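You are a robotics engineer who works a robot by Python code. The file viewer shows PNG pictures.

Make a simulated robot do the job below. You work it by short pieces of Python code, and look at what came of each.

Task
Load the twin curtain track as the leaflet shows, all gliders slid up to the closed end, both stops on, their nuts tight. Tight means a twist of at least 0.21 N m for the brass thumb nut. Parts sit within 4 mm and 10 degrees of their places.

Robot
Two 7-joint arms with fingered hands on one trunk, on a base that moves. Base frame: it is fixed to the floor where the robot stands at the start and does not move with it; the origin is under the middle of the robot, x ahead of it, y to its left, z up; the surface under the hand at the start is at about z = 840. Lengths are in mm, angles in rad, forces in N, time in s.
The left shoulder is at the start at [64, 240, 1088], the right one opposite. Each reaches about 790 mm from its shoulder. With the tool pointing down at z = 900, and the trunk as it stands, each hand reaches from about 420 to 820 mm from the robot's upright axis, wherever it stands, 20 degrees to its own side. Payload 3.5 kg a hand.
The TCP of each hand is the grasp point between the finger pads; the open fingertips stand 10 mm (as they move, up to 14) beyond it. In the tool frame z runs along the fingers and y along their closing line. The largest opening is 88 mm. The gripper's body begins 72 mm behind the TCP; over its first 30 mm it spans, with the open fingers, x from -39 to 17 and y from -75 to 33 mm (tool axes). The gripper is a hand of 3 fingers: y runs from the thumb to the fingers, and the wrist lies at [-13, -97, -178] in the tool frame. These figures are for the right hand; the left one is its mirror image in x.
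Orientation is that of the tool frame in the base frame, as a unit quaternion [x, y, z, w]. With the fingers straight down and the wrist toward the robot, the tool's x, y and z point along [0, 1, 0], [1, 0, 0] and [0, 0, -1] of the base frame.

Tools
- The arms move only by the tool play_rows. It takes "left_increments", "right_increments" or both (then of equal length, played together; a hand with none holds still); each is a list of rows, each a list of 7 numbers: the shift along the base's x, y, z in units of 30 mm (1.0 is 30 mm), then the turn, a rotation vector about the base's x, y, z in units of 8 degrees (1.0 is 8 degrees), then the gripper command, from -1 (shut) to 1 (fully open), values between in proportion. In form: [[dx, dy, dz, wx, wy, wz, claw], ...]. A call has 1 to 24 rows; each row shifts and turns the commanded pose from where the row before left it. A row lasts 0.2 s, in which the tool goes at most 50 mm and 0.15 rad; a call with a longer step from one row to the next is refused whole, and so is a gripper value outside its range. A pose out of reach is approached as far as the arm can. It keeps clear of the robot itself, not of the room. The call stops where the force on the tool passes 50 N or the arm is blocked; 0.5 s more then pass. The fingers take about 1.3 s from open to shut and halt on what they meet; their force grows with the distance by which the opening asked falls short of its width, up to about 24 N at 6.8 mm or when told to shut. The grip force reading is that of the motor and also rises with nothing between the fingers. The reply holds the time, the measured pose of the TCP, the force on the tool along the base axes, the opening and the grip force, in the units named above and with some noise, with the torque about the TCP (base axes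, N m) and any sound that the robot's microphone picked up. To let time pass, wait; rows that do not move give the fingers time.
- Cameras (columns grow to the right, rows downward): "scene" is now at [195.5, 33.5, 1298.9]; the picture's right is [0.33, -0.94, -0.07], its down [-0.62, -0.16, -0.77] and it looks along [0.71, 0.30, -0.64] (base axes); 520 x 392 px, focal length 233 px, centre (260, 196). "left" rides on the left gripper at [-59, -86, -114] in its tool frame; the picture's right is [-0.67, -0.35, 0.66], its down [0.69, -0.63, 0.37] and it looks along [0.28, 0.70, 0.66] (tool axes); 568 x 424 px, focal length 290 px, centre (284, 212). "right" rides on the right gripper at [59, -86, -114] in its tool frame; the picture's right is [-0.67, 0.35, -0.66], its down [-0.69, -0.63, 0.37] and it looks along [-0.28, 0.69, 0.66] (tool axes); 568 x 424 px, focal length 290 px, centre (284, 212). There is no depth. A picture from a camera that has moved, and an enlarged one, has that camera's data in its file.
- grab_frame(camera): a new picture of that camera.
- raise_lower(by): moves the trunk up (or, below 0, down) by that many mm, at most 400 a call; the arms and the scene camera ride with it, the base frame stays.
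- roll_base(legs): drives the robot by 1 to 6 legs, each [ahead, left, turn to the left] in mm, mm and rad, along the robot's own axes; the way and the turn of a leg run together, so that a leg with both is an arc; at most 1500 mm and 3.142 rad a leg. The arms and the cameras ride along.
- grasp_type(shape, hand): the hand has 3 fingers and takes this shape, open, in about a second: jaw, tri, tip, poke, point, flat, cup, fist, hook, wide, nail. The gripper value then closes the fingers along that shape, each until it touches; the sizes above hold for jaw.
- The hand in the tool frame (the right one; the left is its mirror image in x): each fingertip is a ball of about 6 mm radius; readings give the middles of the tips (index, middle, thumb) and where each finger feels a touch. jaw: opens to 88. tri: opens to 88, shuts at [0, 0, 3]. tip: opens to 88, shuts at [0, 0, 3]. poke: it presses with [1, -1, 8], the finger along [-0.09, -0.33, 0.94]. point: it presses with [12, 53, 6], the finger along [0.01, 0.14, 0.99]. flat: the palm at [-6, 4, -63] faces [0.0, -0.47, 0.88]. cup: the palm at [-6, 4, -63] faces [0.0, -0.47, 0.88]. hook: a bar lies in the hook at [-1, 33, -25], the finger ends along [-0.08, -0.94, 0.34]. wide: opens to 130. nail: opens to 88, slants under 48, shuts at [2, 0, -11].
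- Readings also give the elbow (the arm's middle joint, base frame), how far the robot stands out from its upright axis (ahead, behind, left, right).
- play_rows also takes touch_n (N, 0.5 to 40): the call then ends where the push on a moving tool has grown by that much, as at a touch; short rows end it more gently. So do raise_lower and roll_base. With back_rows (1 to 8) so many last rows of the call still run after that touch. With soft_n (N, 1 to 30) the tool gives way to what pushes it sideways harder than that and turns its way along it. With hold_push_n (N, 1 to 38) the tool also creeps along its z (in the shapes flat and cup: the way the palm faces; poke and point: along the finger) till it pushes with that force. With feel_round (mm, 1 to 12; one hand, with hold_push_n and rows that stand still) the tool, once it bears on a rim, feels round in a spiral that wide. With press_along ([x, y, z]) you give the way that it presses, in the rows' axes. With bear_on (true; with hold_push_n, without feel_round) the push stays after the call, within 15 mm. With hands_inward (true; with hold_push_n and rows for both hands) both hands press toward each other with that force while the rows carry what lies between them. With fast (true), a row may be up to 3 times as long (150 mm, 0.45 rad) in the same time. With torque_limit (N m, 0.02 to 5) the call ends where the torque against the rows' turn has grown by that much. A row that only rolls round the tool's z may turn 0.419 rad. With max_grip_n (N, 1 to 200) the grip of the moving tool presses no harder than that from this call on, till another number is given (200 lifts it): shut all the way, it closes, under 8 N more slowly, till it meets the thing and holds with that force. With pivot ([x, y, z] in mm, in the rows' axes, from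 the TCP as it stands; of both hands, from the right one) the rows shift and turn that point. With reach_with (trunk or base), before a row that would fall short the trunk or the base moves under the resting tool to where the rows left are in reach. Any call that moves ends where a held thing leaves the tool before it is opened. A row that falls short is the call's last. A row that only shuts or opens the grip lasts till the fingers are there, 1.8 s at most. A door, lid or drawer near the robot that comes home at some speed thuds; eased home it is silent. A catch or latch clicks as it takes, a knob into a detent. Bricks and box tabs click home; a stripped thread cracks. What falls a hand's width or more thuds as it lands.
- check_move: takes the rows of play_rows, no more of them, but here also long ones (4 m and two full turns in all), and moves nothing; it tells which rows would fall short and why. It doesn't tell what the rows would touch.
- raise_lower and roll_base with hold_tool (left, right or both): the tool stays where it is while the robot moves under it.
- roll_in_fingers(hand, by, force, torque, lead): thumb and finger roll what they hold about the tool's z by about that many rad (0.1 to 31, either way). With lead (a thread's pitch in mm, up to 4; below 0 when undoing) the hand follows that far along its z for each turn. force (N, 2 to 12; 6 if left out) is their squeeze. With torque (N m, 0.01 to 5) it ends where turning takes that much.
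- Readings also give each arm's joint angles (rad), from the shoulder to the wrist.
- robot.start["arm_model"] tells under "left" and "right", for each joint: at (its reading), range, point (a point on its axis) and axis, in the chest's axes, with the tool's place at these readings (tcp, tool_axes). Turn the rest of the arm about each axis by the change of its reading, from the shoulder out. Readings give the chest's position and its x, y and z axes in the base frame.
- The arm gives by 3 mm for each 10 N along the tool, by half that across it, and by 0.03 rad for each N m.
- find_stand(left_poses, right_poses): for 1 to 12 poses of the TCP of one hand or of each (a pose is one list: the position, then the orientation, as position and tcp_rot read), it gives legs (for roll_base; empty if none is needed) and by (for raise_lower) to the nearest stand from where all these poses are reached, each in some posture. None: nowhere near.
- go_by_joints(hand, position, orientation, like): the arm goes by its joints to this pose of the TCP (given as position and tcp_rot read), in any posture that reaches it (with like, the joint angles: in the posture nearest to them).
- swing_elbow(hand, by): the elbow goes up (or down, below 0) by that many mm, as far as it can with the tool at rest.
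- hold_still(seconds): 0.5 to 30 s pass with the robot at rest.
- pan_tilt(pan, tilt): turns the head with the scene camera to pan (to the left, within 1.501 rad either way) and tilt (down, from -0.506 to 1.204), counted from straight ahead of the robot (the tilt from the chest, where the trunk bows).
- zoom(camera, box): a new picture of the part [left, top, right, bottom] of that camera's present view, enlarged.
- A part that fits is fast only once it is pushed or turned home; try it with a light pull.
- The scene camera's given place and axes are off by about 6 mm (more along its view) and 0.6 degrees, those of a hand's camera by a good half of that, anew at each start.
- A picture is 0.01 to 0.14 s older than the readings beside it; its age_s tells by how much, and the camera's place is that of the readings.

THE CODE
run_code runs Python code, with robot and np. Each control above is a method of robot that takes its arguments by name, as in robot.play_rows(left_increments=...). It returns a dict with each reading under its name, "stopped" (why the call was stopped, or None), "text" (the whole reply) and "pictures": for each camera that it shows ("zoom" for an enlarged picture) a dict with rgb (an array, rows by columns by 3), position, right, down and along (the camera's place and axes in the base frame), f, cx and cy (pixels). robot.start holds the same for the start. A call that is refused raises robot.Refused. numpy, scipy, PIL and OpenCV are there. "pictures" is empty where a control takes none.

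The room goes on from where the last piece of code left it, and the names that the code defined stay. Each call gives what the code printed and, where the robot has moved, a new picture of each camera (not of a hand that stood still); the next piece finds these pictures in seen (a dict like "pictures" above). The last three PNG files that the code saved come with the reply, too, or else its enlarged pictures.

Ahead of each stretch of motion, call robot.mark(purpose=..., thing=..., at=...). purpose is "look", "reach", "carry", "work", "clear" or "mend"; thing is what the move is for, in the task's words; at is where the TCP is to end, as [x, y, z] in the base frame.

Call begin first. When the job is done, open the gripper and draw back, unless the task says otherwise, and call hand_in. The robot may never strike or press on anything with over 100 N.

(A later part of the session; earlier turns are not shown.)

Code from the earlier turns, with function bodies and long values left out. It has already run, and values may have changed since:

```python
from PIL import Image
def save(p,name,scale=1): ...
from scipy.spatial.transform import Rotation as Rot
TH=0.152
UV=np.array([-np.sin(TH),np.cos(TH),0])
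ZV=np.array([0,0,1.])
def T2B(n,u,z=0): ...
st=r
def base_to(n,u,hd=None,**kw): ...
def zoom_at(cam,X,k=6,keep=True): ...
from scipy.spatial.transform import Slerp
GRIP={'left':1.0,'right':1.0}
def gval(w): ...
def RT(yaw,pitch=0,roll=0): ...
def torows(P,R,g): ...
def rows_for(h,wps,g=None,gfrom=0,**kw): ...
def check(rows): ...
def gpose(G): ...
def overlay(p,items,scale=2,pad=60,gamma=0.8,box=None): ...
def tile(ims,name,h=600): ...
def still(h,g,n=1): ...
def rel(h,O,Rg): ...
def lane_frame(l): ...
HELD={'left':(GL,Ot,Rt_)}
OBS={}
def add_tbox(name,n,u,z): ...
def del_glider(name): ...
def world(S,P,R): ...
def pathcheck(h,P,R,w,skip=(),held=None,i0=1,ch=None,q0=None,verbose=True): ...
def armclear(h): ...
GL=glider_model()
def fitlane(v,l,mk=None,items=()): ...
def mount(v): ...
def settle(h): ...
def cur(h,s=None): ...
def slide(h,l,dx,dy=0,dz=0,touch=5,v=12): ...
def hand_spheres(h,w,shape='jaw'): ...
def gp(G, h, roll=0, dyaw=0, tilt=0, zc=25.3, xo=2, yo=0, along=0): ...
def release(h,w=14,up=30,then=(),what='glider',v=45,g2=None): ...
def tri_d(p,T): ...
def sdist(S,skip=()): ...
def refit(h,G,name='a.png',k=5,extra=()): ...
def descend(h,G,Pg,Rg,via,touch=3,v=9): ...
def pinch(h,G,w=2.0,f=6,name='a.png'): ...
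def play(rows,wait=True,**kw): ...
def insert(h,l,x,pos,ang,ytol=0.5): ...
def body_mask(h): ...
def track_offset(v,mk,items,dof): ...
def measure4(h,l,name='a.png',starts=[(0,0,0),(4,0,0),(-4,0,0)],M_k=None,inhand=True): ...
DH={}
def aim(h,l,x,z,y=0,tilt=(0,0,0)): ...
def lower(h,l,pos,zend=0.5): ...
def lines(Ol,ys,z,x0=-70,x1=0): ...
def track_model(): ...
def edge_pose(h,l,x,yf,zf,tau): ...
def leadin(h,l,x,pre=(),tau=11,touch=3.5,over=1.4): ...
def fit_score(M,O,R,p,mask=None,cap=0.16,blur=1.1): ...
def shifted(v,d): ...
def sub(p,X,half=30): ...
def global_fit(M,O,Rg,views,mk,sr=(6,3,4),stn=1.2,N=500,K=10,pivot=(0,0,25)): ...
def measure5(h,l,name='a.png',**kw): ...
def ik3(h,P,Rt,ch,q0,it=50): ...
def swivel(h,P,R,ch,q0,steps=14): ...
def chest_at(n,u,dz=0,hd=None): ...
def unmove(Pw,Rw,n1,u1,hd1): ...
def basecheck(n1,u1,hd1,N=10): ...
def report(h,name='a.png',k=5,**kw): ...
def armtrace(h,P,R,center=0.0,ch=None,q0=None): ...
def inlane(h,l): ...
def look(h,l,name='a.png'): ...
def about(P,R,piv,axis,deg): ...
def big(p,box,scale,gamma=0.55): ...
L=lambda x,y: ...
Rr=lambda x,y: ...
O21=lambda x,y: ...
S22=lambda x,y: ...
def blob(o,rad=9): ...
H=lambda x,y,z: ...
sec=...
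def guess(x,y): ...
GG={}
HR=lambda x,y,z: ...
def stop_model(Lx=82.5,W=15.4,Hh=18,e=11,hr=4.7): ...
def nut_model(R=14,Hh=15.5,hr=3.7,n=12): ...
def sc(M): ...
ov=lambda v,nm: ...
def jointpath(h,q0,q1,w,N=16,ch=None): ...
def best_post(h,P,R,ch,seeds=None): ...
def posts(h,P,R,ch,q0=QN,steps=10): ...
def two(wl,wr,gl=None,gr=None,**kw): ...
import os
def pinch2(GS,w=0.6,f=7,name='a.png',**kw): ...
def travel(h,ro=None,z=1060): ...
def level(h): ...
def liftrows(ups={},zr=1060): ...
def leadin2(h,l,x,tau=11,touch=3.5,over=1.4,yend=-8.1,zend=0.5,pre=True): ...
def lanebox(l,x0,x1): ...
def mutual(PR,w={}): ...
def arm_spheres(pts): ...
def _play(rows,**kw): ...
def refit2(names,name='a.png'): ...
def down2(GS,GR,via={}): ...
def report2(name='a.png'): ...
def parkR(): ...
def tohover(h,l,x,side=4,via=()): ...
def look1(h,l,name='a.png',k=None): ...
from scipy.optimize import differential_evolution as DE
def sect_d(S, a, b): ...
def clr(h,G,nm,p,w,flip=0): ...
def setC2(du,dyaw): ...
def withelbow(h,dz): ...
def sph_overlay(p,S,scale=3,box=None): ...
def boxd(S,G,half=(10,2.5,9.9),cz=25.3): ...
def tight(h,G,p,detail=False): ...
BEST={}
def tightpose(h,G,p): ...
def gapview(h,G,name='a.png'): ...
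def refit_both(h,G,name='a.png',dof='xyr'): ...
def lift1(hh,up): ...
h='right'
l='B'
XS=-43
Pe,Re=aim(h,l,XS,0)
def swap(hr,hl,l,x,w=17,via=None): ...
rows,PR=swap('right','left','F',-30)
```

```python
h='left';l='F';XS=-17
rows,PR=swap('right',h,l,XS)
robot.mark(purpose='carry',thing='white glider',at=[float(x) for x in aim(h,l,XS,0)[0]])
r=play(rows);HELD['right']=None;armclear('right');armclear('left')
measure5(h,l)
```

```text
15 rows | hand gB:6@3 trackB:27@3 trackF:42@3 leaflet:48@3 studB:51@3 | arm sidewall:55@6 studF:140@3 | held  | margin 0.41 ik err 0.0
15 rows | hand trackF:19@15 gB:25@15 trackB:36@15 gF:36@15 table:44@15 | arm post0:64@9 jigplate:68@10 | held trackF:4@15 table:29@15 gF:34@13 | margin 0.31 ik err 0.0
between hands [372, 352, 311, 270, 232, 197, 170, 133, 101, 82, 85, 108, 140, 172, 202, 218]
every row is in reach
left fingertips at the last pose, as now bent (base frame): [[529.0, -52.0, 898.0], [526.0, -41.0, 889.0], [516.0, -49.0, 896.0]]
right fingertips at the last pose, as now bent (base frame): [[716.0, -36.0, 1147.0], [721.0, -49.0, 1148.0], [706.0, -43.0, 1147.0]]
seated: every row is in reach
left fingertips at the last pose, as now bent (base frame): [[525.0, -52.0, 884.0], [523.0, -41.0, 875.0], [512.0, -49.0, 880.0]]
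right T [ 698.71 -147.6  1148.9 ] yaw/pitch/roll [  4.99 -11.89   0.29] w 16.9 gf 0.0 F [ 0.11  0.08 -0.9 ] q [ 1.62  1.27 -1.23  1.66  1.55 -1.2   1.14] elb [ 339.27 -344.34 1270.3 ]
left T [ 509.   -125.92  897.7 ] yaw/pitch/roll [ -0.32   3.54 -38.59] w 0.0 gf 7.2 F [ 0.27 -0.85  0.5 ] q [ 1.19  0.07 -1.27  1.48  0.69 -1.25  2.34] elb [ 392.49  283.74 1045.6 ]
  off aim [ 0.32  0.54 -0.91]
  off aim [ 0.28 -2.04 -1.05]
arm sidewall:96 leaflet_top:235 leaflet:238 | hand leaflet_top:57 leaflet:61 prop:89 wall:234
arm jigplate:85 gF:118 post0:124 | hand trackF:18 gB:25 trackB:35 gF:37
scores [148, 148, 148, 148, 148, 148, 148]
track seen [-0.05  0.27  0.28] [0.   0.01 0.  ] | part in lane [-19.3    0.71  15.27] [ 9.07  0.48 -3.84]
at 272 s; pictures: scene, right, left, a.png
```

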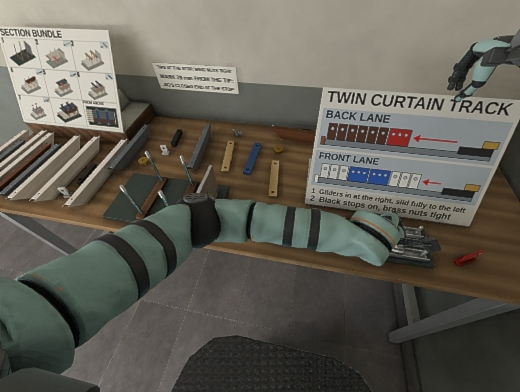

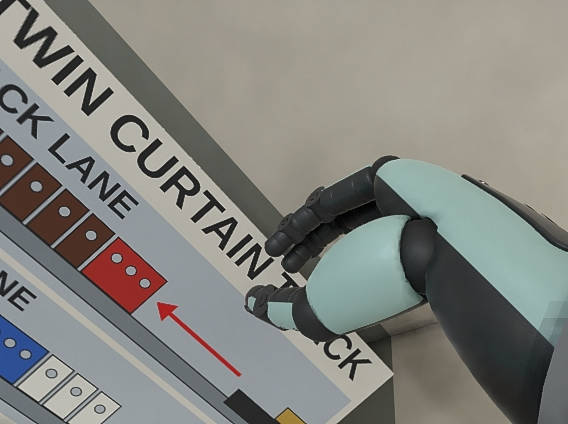

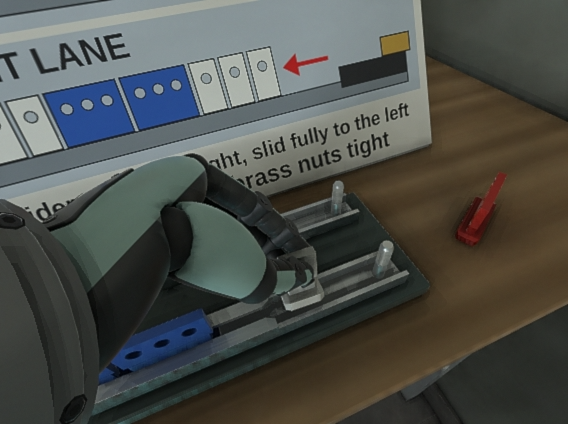

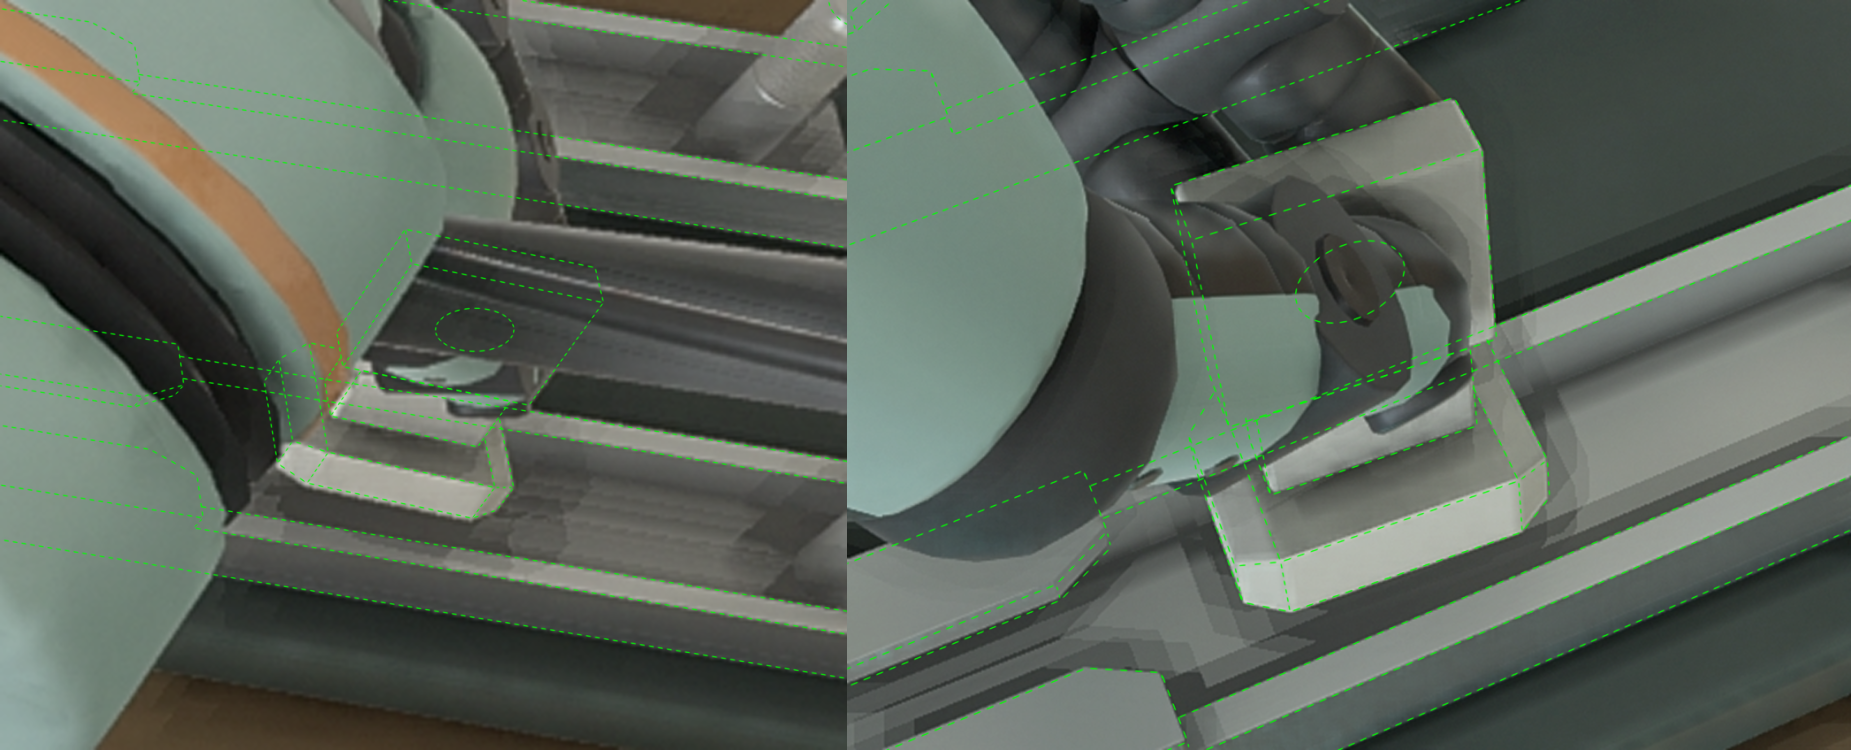

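```python
r=leadin2(h,l,-19);look1(h,l)
```

```text
left T [ 506.45 -124.11  883.8 ] yaw/pitch/roll [  3.38  -5.5  -38.72] w 0.0 gf 5.3 F [-0.39 -0.55  1.9 ] q [ 1.14  0.04 -1.35  1.49  0.45 -1.33  2.5 ] elb [ 380.3   276.81 1027.7 ]
  off aim [0.17 0.98 0.3 ]
mean F in lane [-0.08  0.7   0.69]
in lane (array([-18.11,  -0.27,   0.8 ]), array([-0.01,  0.19, -0.17])) F [-0.39 -0.55  1.9 ] gf 5.3
at 274 s; pictures: scene, left, a.png
```

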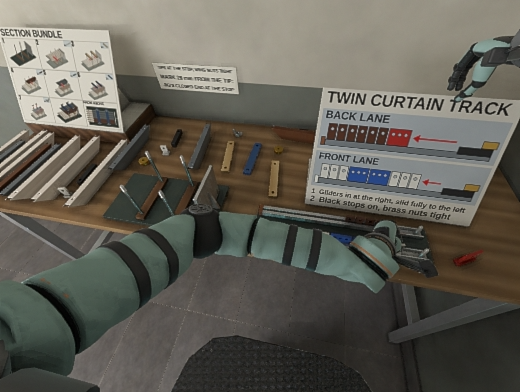

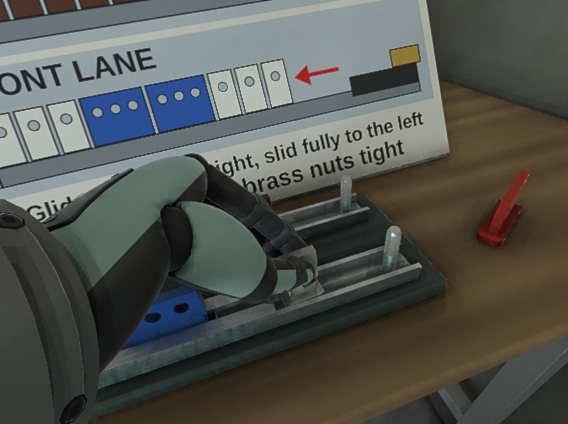

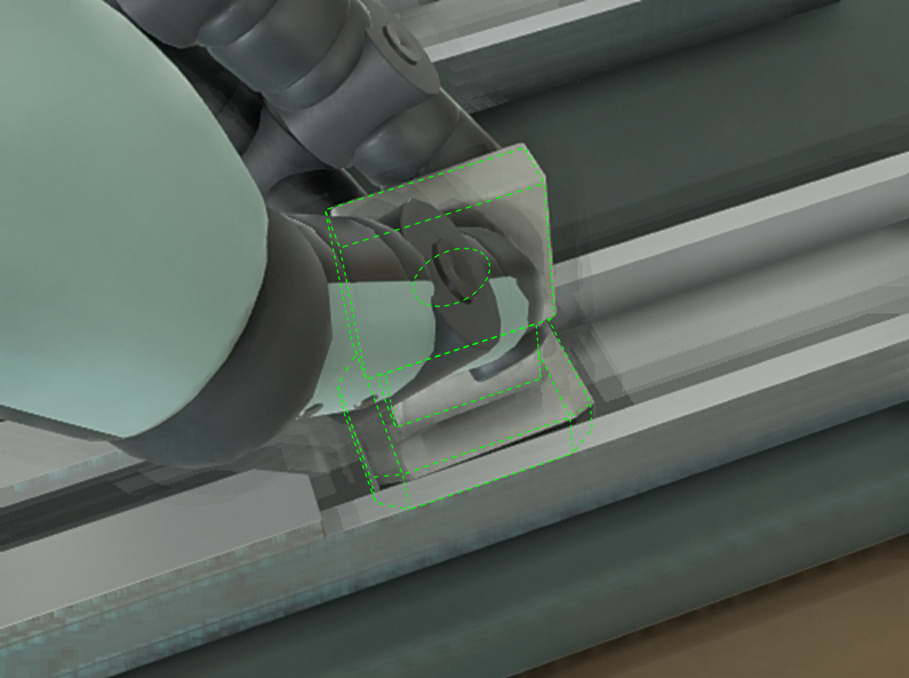

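```python
robot.mark(purpose='work',thing='white glider',at=[float(x) for x in cur(h)[0]+9*UV])
r=slide(h,l,9,dy=0.2,dz=-0.2,touch=4,v=8)
if not r['stopped']:
    add_tbox('gF2',(501,507),(-108.5-20,-108.5+2),(866,891))
    rows,P,R=release(h,w=16,then=[(T2B(545,-20,1010),RT(-5,-8,-38)),(travel('left',z=1075),RT(-30,-15,-35))],g2=gval(9))
    pathcheck(h,P,R,16,i0=3);txt=check({h:rows});print(txt[:100])
    if 'every row' in txt:
        robot.mark(purpose='clear',thing='white glider',at=[float(x) for x in P[-1]])
        r=play({h:rows});HELD[h]=None
        PICKST=(200,735);basecheck(*PICKST,TH)
Ol,Rl=lane_frame('B');save(zoom_at('scene',Ol+Rl@np.array([60,30,15]),k=3.5),'a.png',1.5)
```

```text
left T [ 505.87 -116.64  884.8 ] yaw/pitch/roll [  3.41  -5.3  -38.88] w 0.0 gf 6.9 F [-1.41 -0.59  2.6 ] q [ 1.13  0.07 -1.35  1.53  0.45 -1.34  2.5 ] elb [ 381.53  285.52 1026.2 ]
  off aim [ 0.3  -0.31  0.44]
15 rows | hand gF2:4@3 trackF:23@3 gB:27@3 gF:32@3 trackB:36@3 | arm post0:61@7 jigplate:64@6 | held  | margin 0.44 ik err 0.0
every row is in reach
left fingertips at the last pose, as now bent (base frame): [[525.0, 373.0, 10
left T [ 574.56  296.12 1071.8 ] yaw/pitch/roll [-30.03 -15.4  -34.87] w 10.3 gf 0.1 F [ 0.17 -0.23  0.  ] q [ 1.09  1.45 -0.99  1.86  2.48 -0.66  0.02] elb [ 272.92  612.74 1202.6 ]
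  off aim [ 0.47 -0.37 -1.31]
left during base move: post3:83 post1:85 jigplate:100 post0:122
right during base move: leaflet_top:37 leaflet:38 prop:85 sidewall:98
at 280 s; pictures: scene, left, a.png
```

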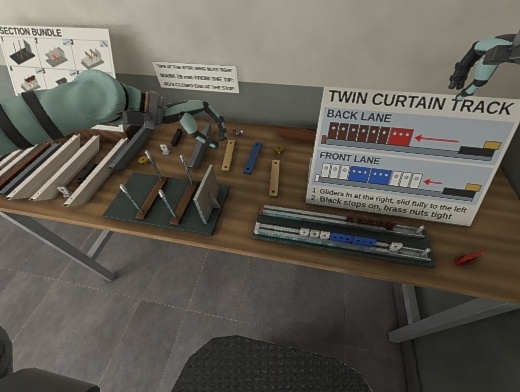

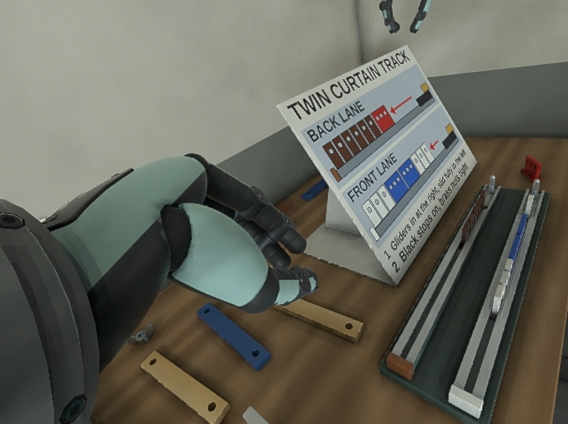

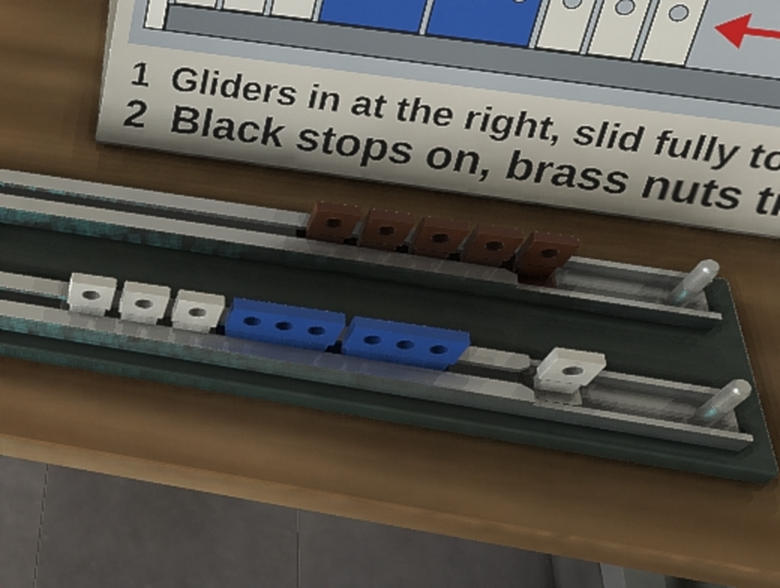

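```python
robot.mark(purpose='reach',thing='brown glider and white glider',at=[float(x) for x in GG['B5']['c']+25*ZV])
r=base_to(*PICKST);settle('left');settle('right')
def tight(h,G,p,detail=False):
    ro,dy,ti,zc,al,yo,w,ex,ey=p
    P,R=gp(G,h,ro,dy,ti,zc=zc,yo=yo,along=al);S0=hand_spheres(h,w);S0=S0[S0[:,2]>-75];O,Rg=gpose(G)
    dirn=ZV+ex*Rg[:,0]+ey*Rg[:,1];m={};tab={'f':9,'t':9};isth=S0[:,1]<0
    for t in(0,4,8,12,17,24):
        S=world(S0,P+t*dirn,R);d=sdist(S,('C2','B5','W4','B5_foot','W4_foot'));d['C2']=sect_d(S,*sec['C2'])-1
        for k,v in d.items():m[k]=min(m.get(k,99),v)
        b=boxd(S,G)+1.3;tab['f']=min(tab['f'],b[~isth].min()+{0:4,4:2}.get(t,0));tab['t']=min(tab['t'],b[isth].min()-{0:3,4:1.5}.get(t,0))
    sx=1 if h=='left' else -1;tips=(np.array([[-5*sx,0,3],[9*sx,0,3],[0,0,2.5]])@R.T+P-O)@Rg
    bad=max(0,np.abs(tips[:,0]).max()-7)+max(0,tips[:,2].max()-31)+max(0,19-tips[:,2].min())
    if detail:return {k:round(v,1) for k,v in sorted(m.items(),key=lambda a:a[1])[:4]},{k:round(float(v),1) for k,v in tab.items()},tips.round(1).tolist()
    return -(min(min(m.values()),tab['f'],tab['t'])-bad-0.04*max(0,abs(dy)-10)-0.05*max(0,abs(ti)-8))
keep=dict(OBS)
for k in list(OBS):
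    if k not in('C3','shelf','leaflet2','G4','table'):del OBS[k]
try:
    for sd in(1,2):
        rs=DE(lambda p:tight('left',GG['B5'],p),[(-50,10),(-10,22),(-24,0),(23,29),(-3,3),(-4,8),(6,16),(-1,1),(-.8,.8)],maxiter=45,popsize=8,seed=sd,polish=False)
        BEST['B5',sd]=rs.x;print(rs.x.round(1).tolist(),*tight('left',GG['B5'],rs.x,True))
finally:OBS.update(keep)
zs=zoom_at('scene',GG['B5']['c']+20*ZV,k=6);zl=zoom_at('left',GG['B5']['c']+20*ZV,k=3)
tile([overlay(z,[(GL,*gpose(GG['B5']))],box=[0,0,z['rgb'].shape[1],z['rgb'].shape[0]]) for z in(zs,zl)],'a.png',650)
```

```text
base [192.17 730.83] 0.167 out [663.0, 259.0, 575.0, 520.0]
[-36.2, 13.8, -18.3, 28.4, 2.5, 6.8, 10.4, -0.5, 0.3] {'C2': 1.3, 'leaflet2': 1.5, 'C3': 2.0, 'shelf': 2.2} {'f': 1.3, 't': 5.0} [[4.6, -5.5, 30.4], [-7.0, -5.6, 22.6], [0.2, -5.7, 28.0]]
[-35.5, 11.2, -17.5, 28.4, 2.1, 5.8, 7.4, -0.4, 0.4] {'C2': 1.2, 'leaflet2': 1.3, 'shelf': 2.2, 'C3': 3.4} {'f': 1.3, 't': 1.5} [[4.6, -4.8, 30.7], [-7.0, -4.6, 23.0], [0.2, -4.9, 28.3]]
at 284 s; pictures: scene, right, left, a.png
```

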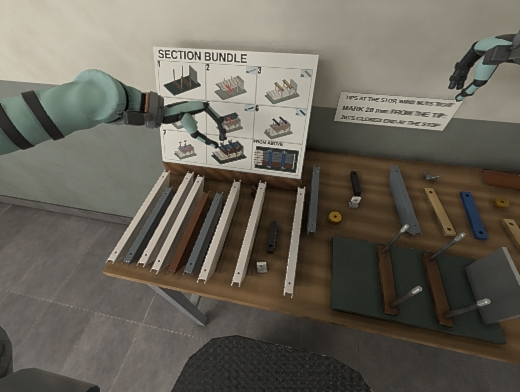

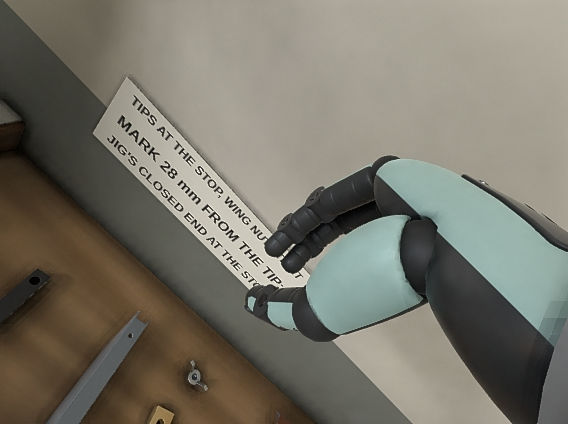

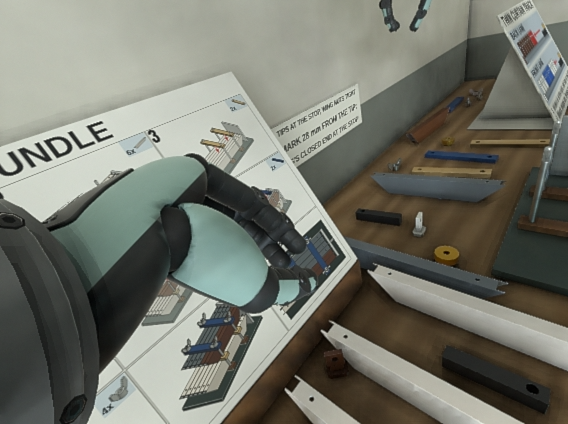

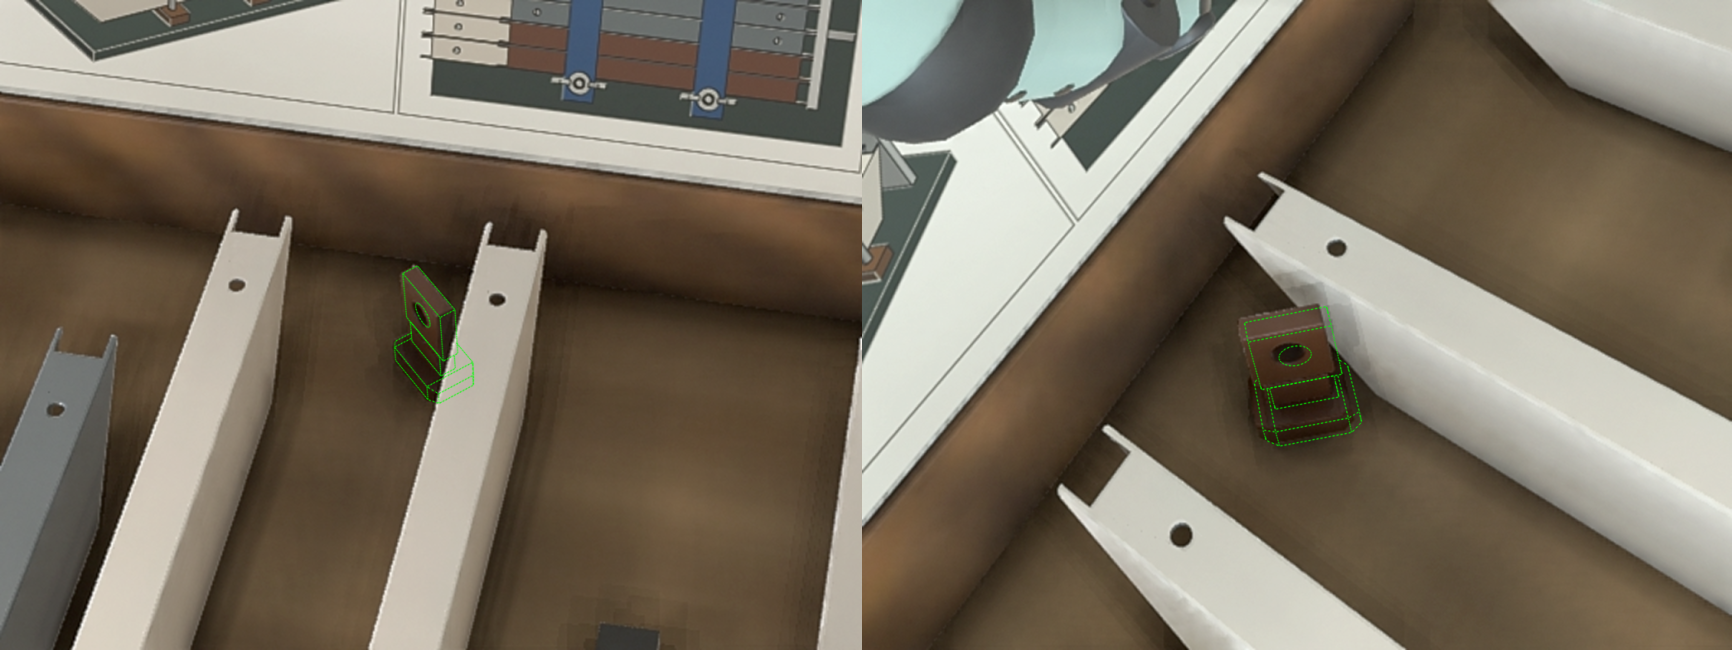

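```python
pB=np.array([-36,13,-18,28.2,2.2,6.2,10,-0.45,0.35])
Pg,Rg,dn=tightpose('left',GG['B5'],pB);HOV=T2B(-5,2,14)
GRr=gp(GG['W6'],'right',8,0,-2,zc=25.8)
wl=[(Pg+12*dn+HOV+T2B(-35,10,50),Rg,40),(Pg+12*dn+HOV,Rg,15)]
wr=[(GRr[0]+T2B(0,-10,110),GRr[1]),(GRr[0]+T2B(-1,-2,32),GRr[1],25)]
rows,PR=two(wl,wr,gval(10.5),gval(16))
def sC2(h,P,R,w):return [round(sect_d(world(hand_spheres(h,w),p,r.as_matrix()),*sec['C2']),1) for p,r in zip(P,R)]
for hh in rows:pathcheck(hh,*PR[hh],10 if hh=='left' else 17)
mutual(PR);print(check(rows)[:100])
rr,P,R=rows_for('left',wl+[(Pg+12*dn,Rg,6),(Pg,Rg,5)],rnd=0);pathcheck('left',P,R,10);print(sC2('left',P,R,10));print(check({'left':rr})[:100])
pathcheck('right',*rows_for('right',wr+[GRr])[1:],16)
```

```text
9 rows | hand B5:11@9 leaflet2:12@9 shelf:14@9 C2:16@9 C3:21@9 | arm leftsects:72@9 leaflet2:89@9 | held  | margin 0.41 ik err 0.0
9 rows | hand W6:19@9 SA:40@9 W6_foot:45@9 table:51@9 post3:54@9 | arm post3:57@9 post1:73@9 | held  | margin 0.68 ik err 0.0
between hands [392, 380, 357, 336, 315, 288, 274, 268, 262, 259]
every row is in reach
left fingertips at the last pose, as now bent (base frame): [[597.0, 966.0, 90
14 rows | hand B5:-3@14 leaflet2:1@11 C2:2@14 shelf:2@13 C3:2@14 | arm leftsects:46@14 G4:73@14 | held  | margin 0.41 ik err 0.0
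[193.9, 174.5, 135.6, 96.9, 61.4, 49.7, 38.3, 27.3, 17.5, 12.1, 7.3, 3.7, 2.3, 2.0, 1.8]
every row is in reach
left fingertips at the last pose, as now bent (base frame): [[596.0, 963.0, 87
10 rows | hand W6:4@10 W6_foot:13@10 SA:14@10 table:19@10 post3:30@10 | arm post3:29@10 post1:47@10 | held  | margin 0.68 ik err 0.0
at 284 s; pictures: scene
```

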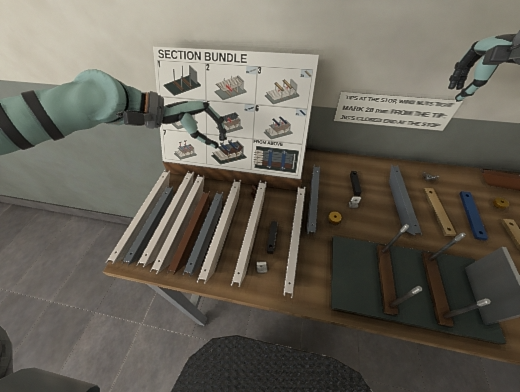

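```python
r=play(rows)
GS=refit2({'left':'B5','right':'W6'})
P,R=cur('left');S=hand_spheres('left',st['left_width']);S=S[S[:,2]>-50];zs=zoom_at('scene',GG['B5']['c']+35*ZV,k=6)
Image.fromarray(sph_overlay(zs,world(S,P,R),4,[160,90,360,290])).save('b.png');print(st['left_fingertips'])
```

```text
left T [731.62 875.62 896.6 ] yaw/pitch/roll [-31.39 -17.65 -35.81] w 11.2 gf 0.2 F [-0.73  0.52  0.  ] q [ 0.84  0.96 -0.95  1.46  2.39 -0.61 -0.38] elb [ 428.15 1176.33 1068.2 ]
right T [748.58 583.48 901.8 ] yaw/pitch/roll [ 7.36 -2.05  8.14] w 16.3 gf 0.0 F [-0.27 -0.46  0.  ] q [ 1.24  1.   -1.35  1.77  1.06 -1.01  1.53] elb [ 488.11  306.32 1151.2 ]
  off aim [-0.24 -0.02 -0.79]
  off aim [-0.11 -3.34 -0.86]
refit [72, 72, 72, 21, 21] [733.05 869.07 841.  ] -44.5 moved [-0.08  1.55  0.  ]
arm leftsects:75 leaflet2:93 G4:97 | hand B5:11 leaflet2:12 shelf:14 C2:16
refit [151, 151, 150, 150, 150] [749.84 587.84 841.  ] 7.5 moved [-0.27  0.91  0.  ]
arm post3:57 post1:74 post0:109 | hand W6:18 SA:39 W6_foot:44 table:50
[[-5.3, 11.4, 3.0], [8.1, 11.9, 2.7], [0.1, -11.2, 2.2]]
at 287 s; pictures: scene, right, left, a.png, b.png
```

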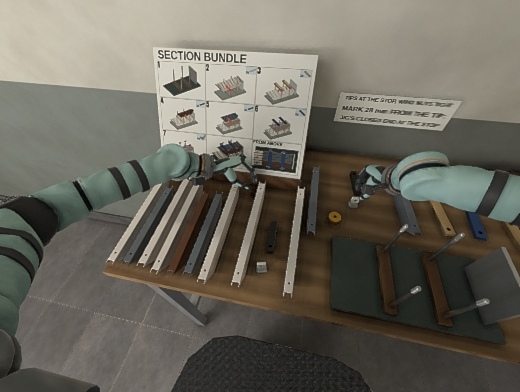

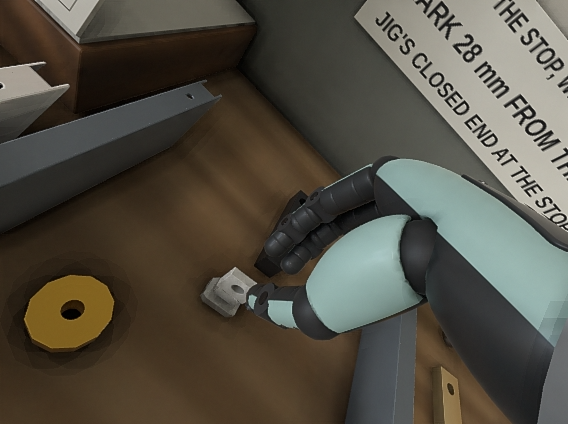

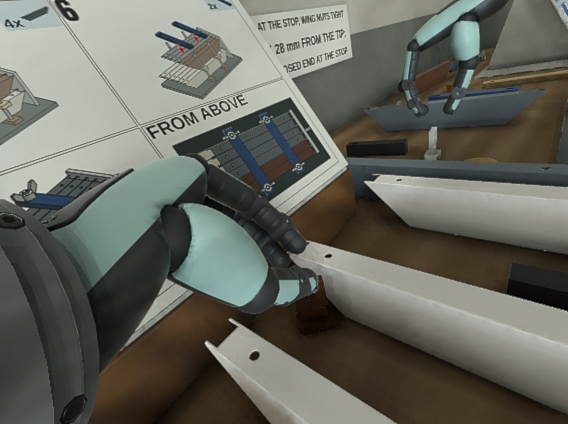

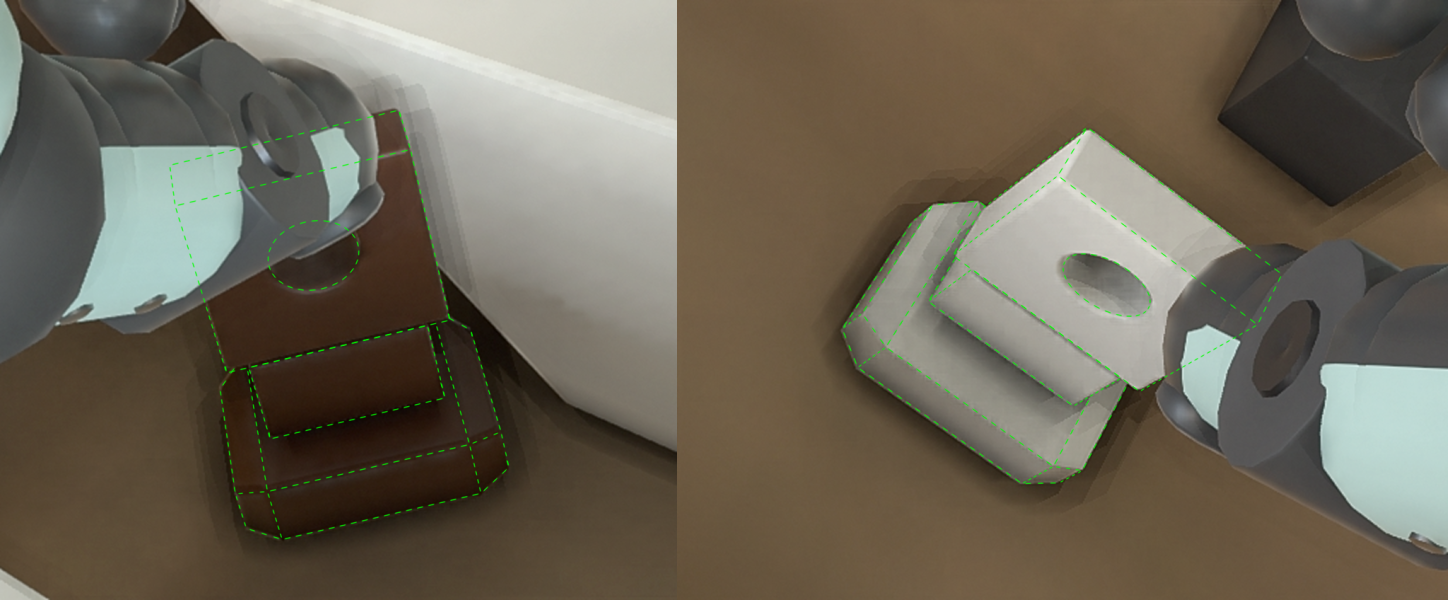

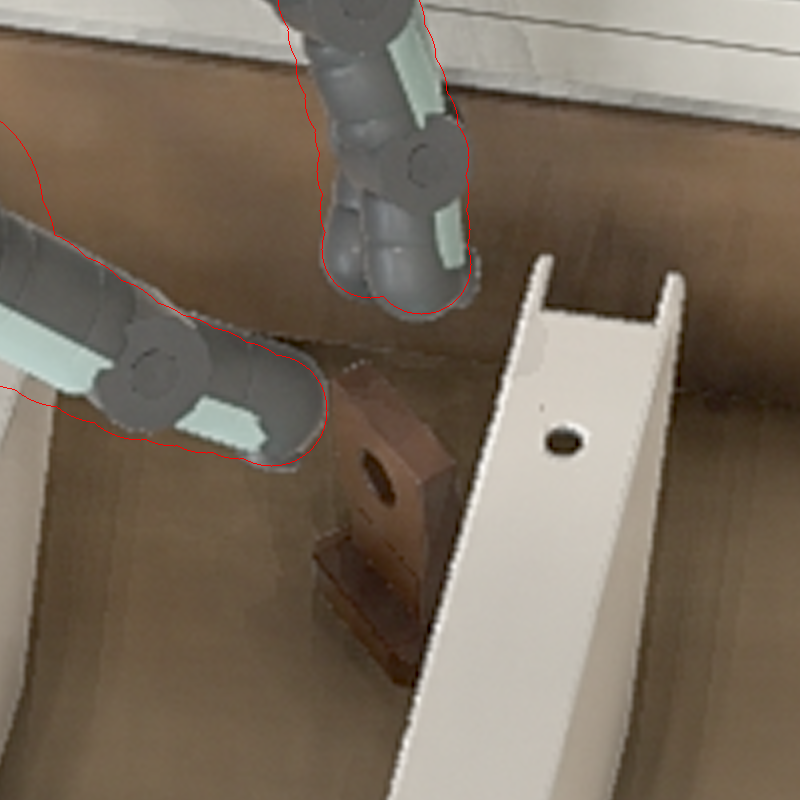

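```python
G=GS['left'];Pg,Rg,dn=tightpose('left',G,pB);GRr=gp(GS['right'],'right',8,0,-2,zc=26)
wl=[(Pg+12*dn,Rg,7),(Pg,Rg,5)];wr=[(GRr[0]+14*ZV,GRr[1],10),(GRr[0],GRr[1],7)]
rows,PR=two(wl,wr,rnd=0)
r=play(rows,touch_n=2.5)
G2=refit_both('left',G);print(st.get('left_touch'))
Ot,Rt_=rel('right',*gpose(GS['right']));print('right tips',((np.array(st['right_fingertips'])-Ot)@Rt_).round(1).tolist())
```

```text
left T [729.09 873.68 870.8 ] yaw/pitch/roll [-31.86 -18.04 -36.35] w 11.2 gf 0.1 F [-0.22  0.54  0.4 ] q [ 0.79  0.91 -0.91  1.4   2.4  -0.64 -0.45] elb [ 426.14 1165.82 1049.2 ]
right T [749.92 590.26 870.9 ] yaw/pitch/roll [ 7.53 -2.    7.66] w 16.3 gf 0.1 F [-0.83 -0.78  0.7 ] q [ 1.2   0.94 -1.36  1.72  0.98 -0.99  1.55] elb [ 490.03  316.86 1131.7 ]
  off aim [ 0.03 -1.07 -0.8 ]
  off aim [-1.02  1.78 -0.75]
[33, 32, 32, 32, 32, 32] [-2.26  1.03  0.  ] -42.19723103301605
scene says [-1.95  1.54  0.  ] -35.84651237863706
tips in part [[2.9, 8.6, 33.3], [-8.5, 9.4, 26.2], [1.8, -12.7, 24.0]]
None
right tips [[-9.1, 14.4, 27.2], [4.5, 14.1, 24.1], [-3.7, -16.0, 24.7]]
at 289 s; pictures: scene, right, left, a.png
```

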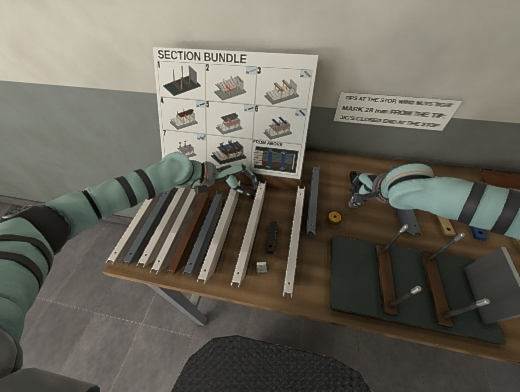

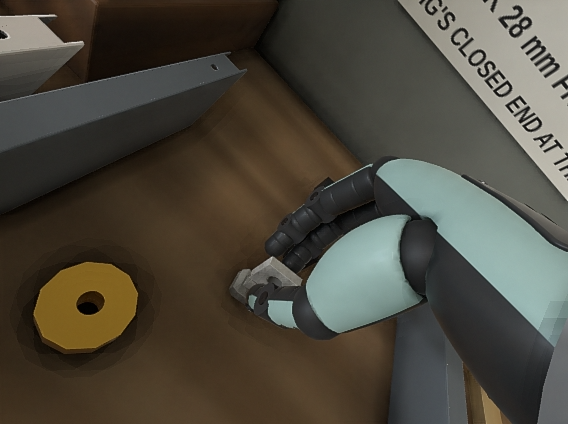

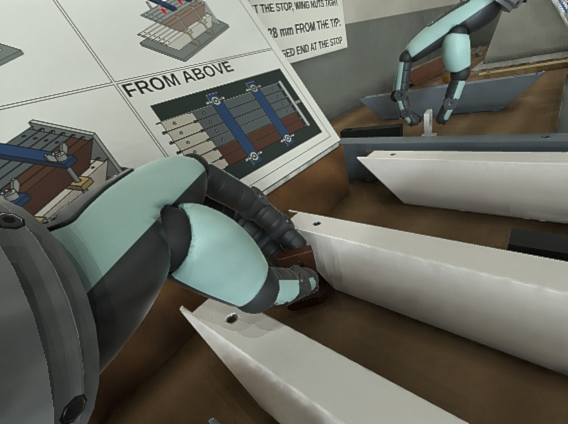

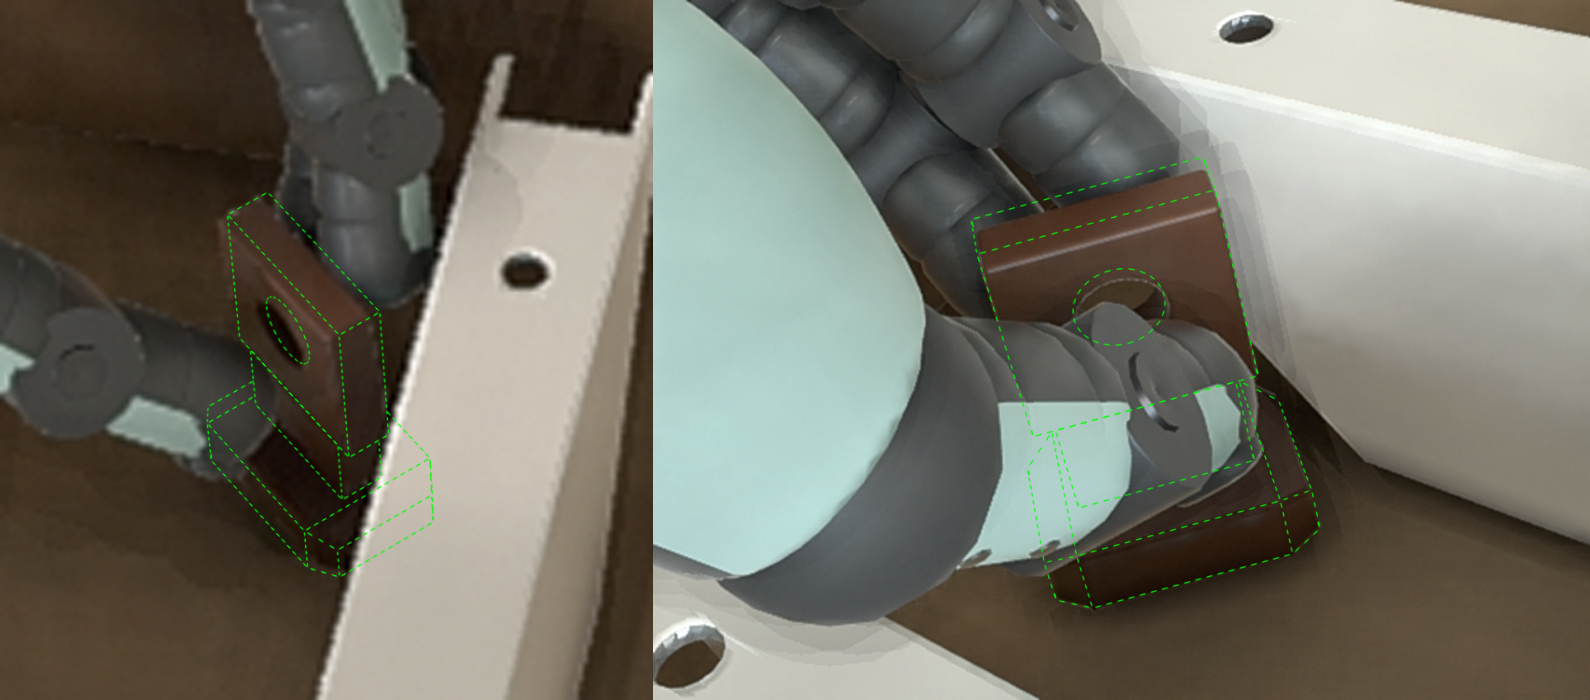

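```python
Gr=refit_both('right',GS['right'],'b.png');os.remove('b.png')
Ot,Rt_=rel('right',*gpose(Gr));tp=(np.array([[5,14,3],[-9,14,3]])-Ot)@Rt_;dx=-tp[:,0].mean();print('right dx',dx)
rows={}
for hh,d in(('left',T2B(-1.8,-0.2,-0.5)),('right',gpose(Gr)[1]@np.array([dx,0.5,0]))):
    P0,R0=cur(hh);rows[hh]=torows(np.array([P0,P0+d]),Rot.from_matrix([R0,R0]),GRIP[hh])
r=play(rows)
pinch2({'left':G2,'right':Gr})
```

```text
[69, 69, 69, 69, 69, 69] [-2.03  1.28  0.  ] 7.35424420806363
scene says [-0.02 -0.55  0.  ] 8.653140388333894
tips in part [[-7.6, 16.2, 27.2], [6.0, 15.9, 24.1], [-2.1, -14.1, 24.7]]
right dx 0.4129246180515209
left T [727.2  873.87 871.2 ] yaw/pitch/roll [-31.86 -18.04 -36.35] w 11.2 gf 0.0 F [ 0.4   0.65 -0.3 ] q [ 0.79  0.91 -0.92  1.41  2.4  -0.64 -0.45] elb [ 427.08 1166.69 1051.  ]
right T [749.82 590.27 870.9 ] yaw/pitch/roll [ 7.53 -2.    7.66] w 16.3 gf 0.2 F [-0.81 -0.68  1.1 ] q [ 1.2   0.94 -1.36  1.72  0.98 -0.99  1.55] elb [ 490.03  316.86 1131.7 ]
  off aim [-0.37 -0.97  1.33]
  off aim [-0.66  0.38  0.08]
left tips before [[5.2, 7.7, 34.2], [-6.1, 8.6, 27.0], [4.2, -13.5, 24.8]]
right tips before [[-7.6, 16.1, 27.3], [6.0, 15.8, 24.2], [-2.1, -14.2, 24.8]]
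left T [727.3  873.85 871.2 ] yaw/pitch/roll [-31.86 -18.04 -36.35] w 1.7 gf 6.6 F [0.23 0.17 0.2 ] q [ 0.79  0.91 -0.92  1.41  2.4  -0.64 -0.45] elb [ 427.08 1166.69 1051.  ]
right T [750.45 589.77 869.8 ] yaw/pitch/roll [ 7.53 -2.    7.66] w 0.7 gf 5.3 F [ 0.46 -0.27  0.4 ] q [ 1.2   0.94 -1.36  1.72  0.98 -0.99  1.54] elb [ 490.03  316.86 1131.7 ]
  off aim [-0.02 -0.03  0.1 ]
  off aim [ 1.24 -1.21 -0.  ]
[[-5.2, 6.4, 2.9], [8.7, 5.1, 3.0], [-0.1, -5.3, 2.0]] [[-5.4, 3.0, 2.6], [9.0, 1.9, 2.4], [-0.1, -2.8, 2.9]]
scores [53, 53, 53, 53, 49, 44, 23]
tips in part frame [[6.0, 6.4, 29.7], [-4.9, 6.8, 21.1], [0.7, -4.6, 26.0]] normal in tool [0.12 0.99 0.05]
[[5.9, 7.7, 4.0], [-9.4, 6.7, 2.1], [-0.7, -5.2, 1.7]] [[4.8, 4.2, 2.8], [-8.6, 2.3, 4.2], [0.3, -2.1, 1.6]]
scores [96, 95, 92, 92, 92, 92, 92]
tips in part frame [[-9.2, 7.3, 27.0], [6.2, 8.5, 26.8], [-0.6, -4.6, 27.6]] normal in tool [-0.15  0.99  0.04]
at 291 s; pictures: scene, right, left, a.png
```

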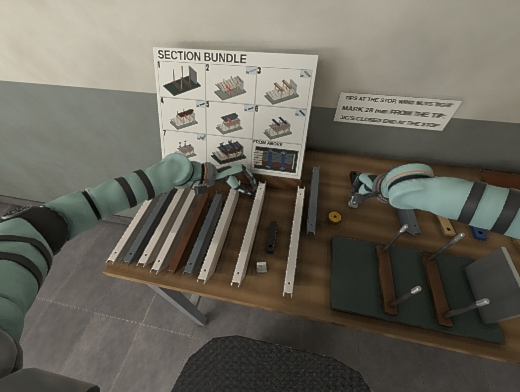

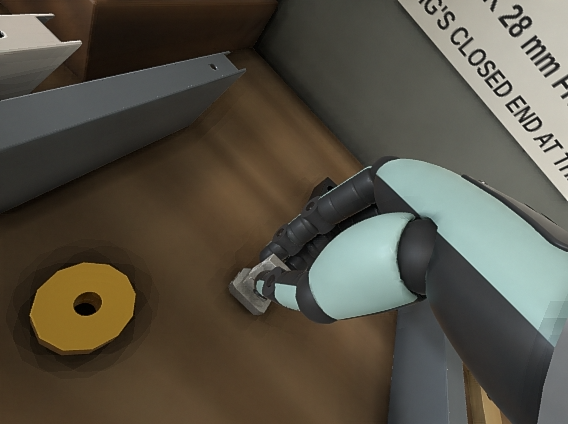

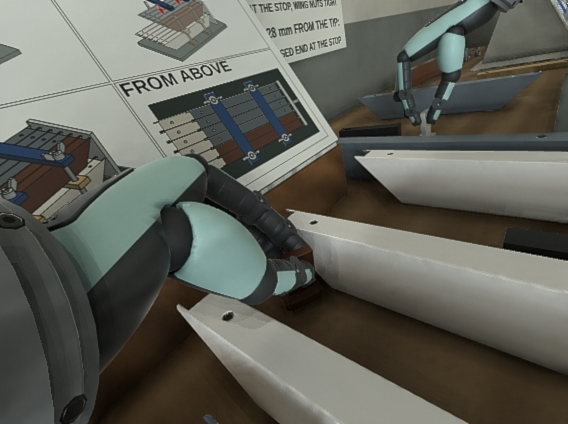

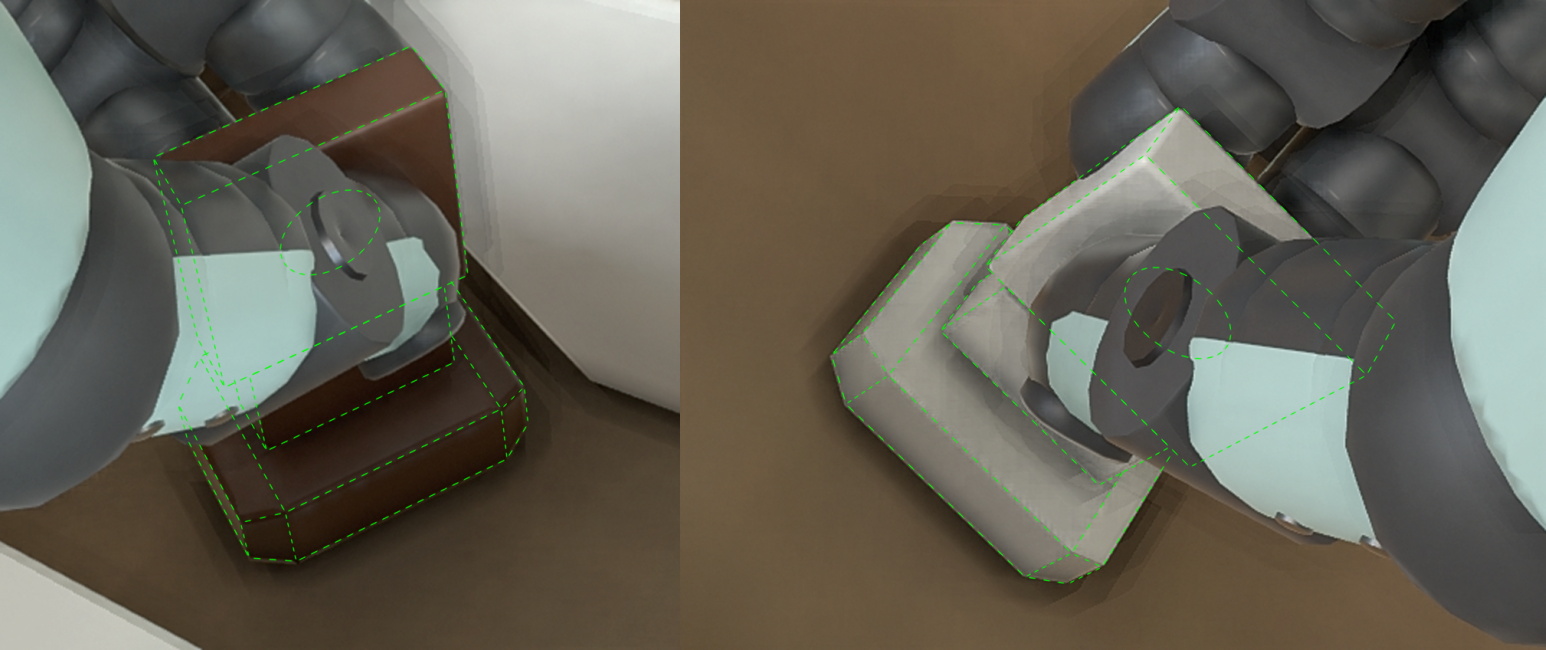

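```python
del_glider('B5');del_glider('W6')
def liftrows(ups={},pre={}):
    W={}
    for hh in('left','right'):
        P0,R0=cur(hh);u_=ups.get(hh,T2B(0,0,45))
        W[hh]=[(P0+d,R0,10) for d in pre.get(hh,[])]+[(P0+u_,R0,20),(P0+u_+0.25*(travel(hh)-P0)*[1,1,0]+110*ZV,Slerp([0,1],Rot.from_matrix([R0,level(hh)]))(0.4).as_matrix()),(travel(hh),level(hh))]
    return two(W['left'],W['right'],rnd=0.4)
rows,PR=liftrows({'left':T2B(-8,9,52),'right':T2B(-1,0,45)},{'left':[T2B(-1,5,12)]})
for hh in rows:pathcheck(hh,*PR[hh],1,held=HELD[hh],i0=1)
M,Ot,Rt_=HELD['left'];S2=np.c_[M.P[::3]@Rt_.T+Ot,np.zeros(len(M.P[::3]))]
print([round(sect_d(world(S2,p,r.as_matrix()),*sec['C2']),1) for p,r in zip(*PR['left'])][:7]);mutual(PR);print(check(rows)[:100])
```

```text
10 rows | hand C2:4@1 C3:6@1 leaflet2:9@1 shelf:9@1 table:21@1 | arm leftsects:48@1 G4:75@1 | held C2:2@1 table:3@1 C3:22@4 | margin 0.41 ik err 0.0
10 rows | hand table:22@1 SA:23@1 post3:34@1 N2:44@1 jigbase:83@1 | arm post3:32@1 post1:51@1 | held table:2@1 SA:29@1 N2:42@2 | margin 0.32 ik err 0.0
[3.7, 4.1, 6.7, 8.6, 16.4, 48.3, 87.6]
between hands [252, 254, 257, 259, 263, 270, 278, 288, 312, 339, 348]
every row is in reach
left fingertips at the last pose, as now bent (base frame): [[542.0, 1009.0, 1
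at 291 s; pictures: scene
```

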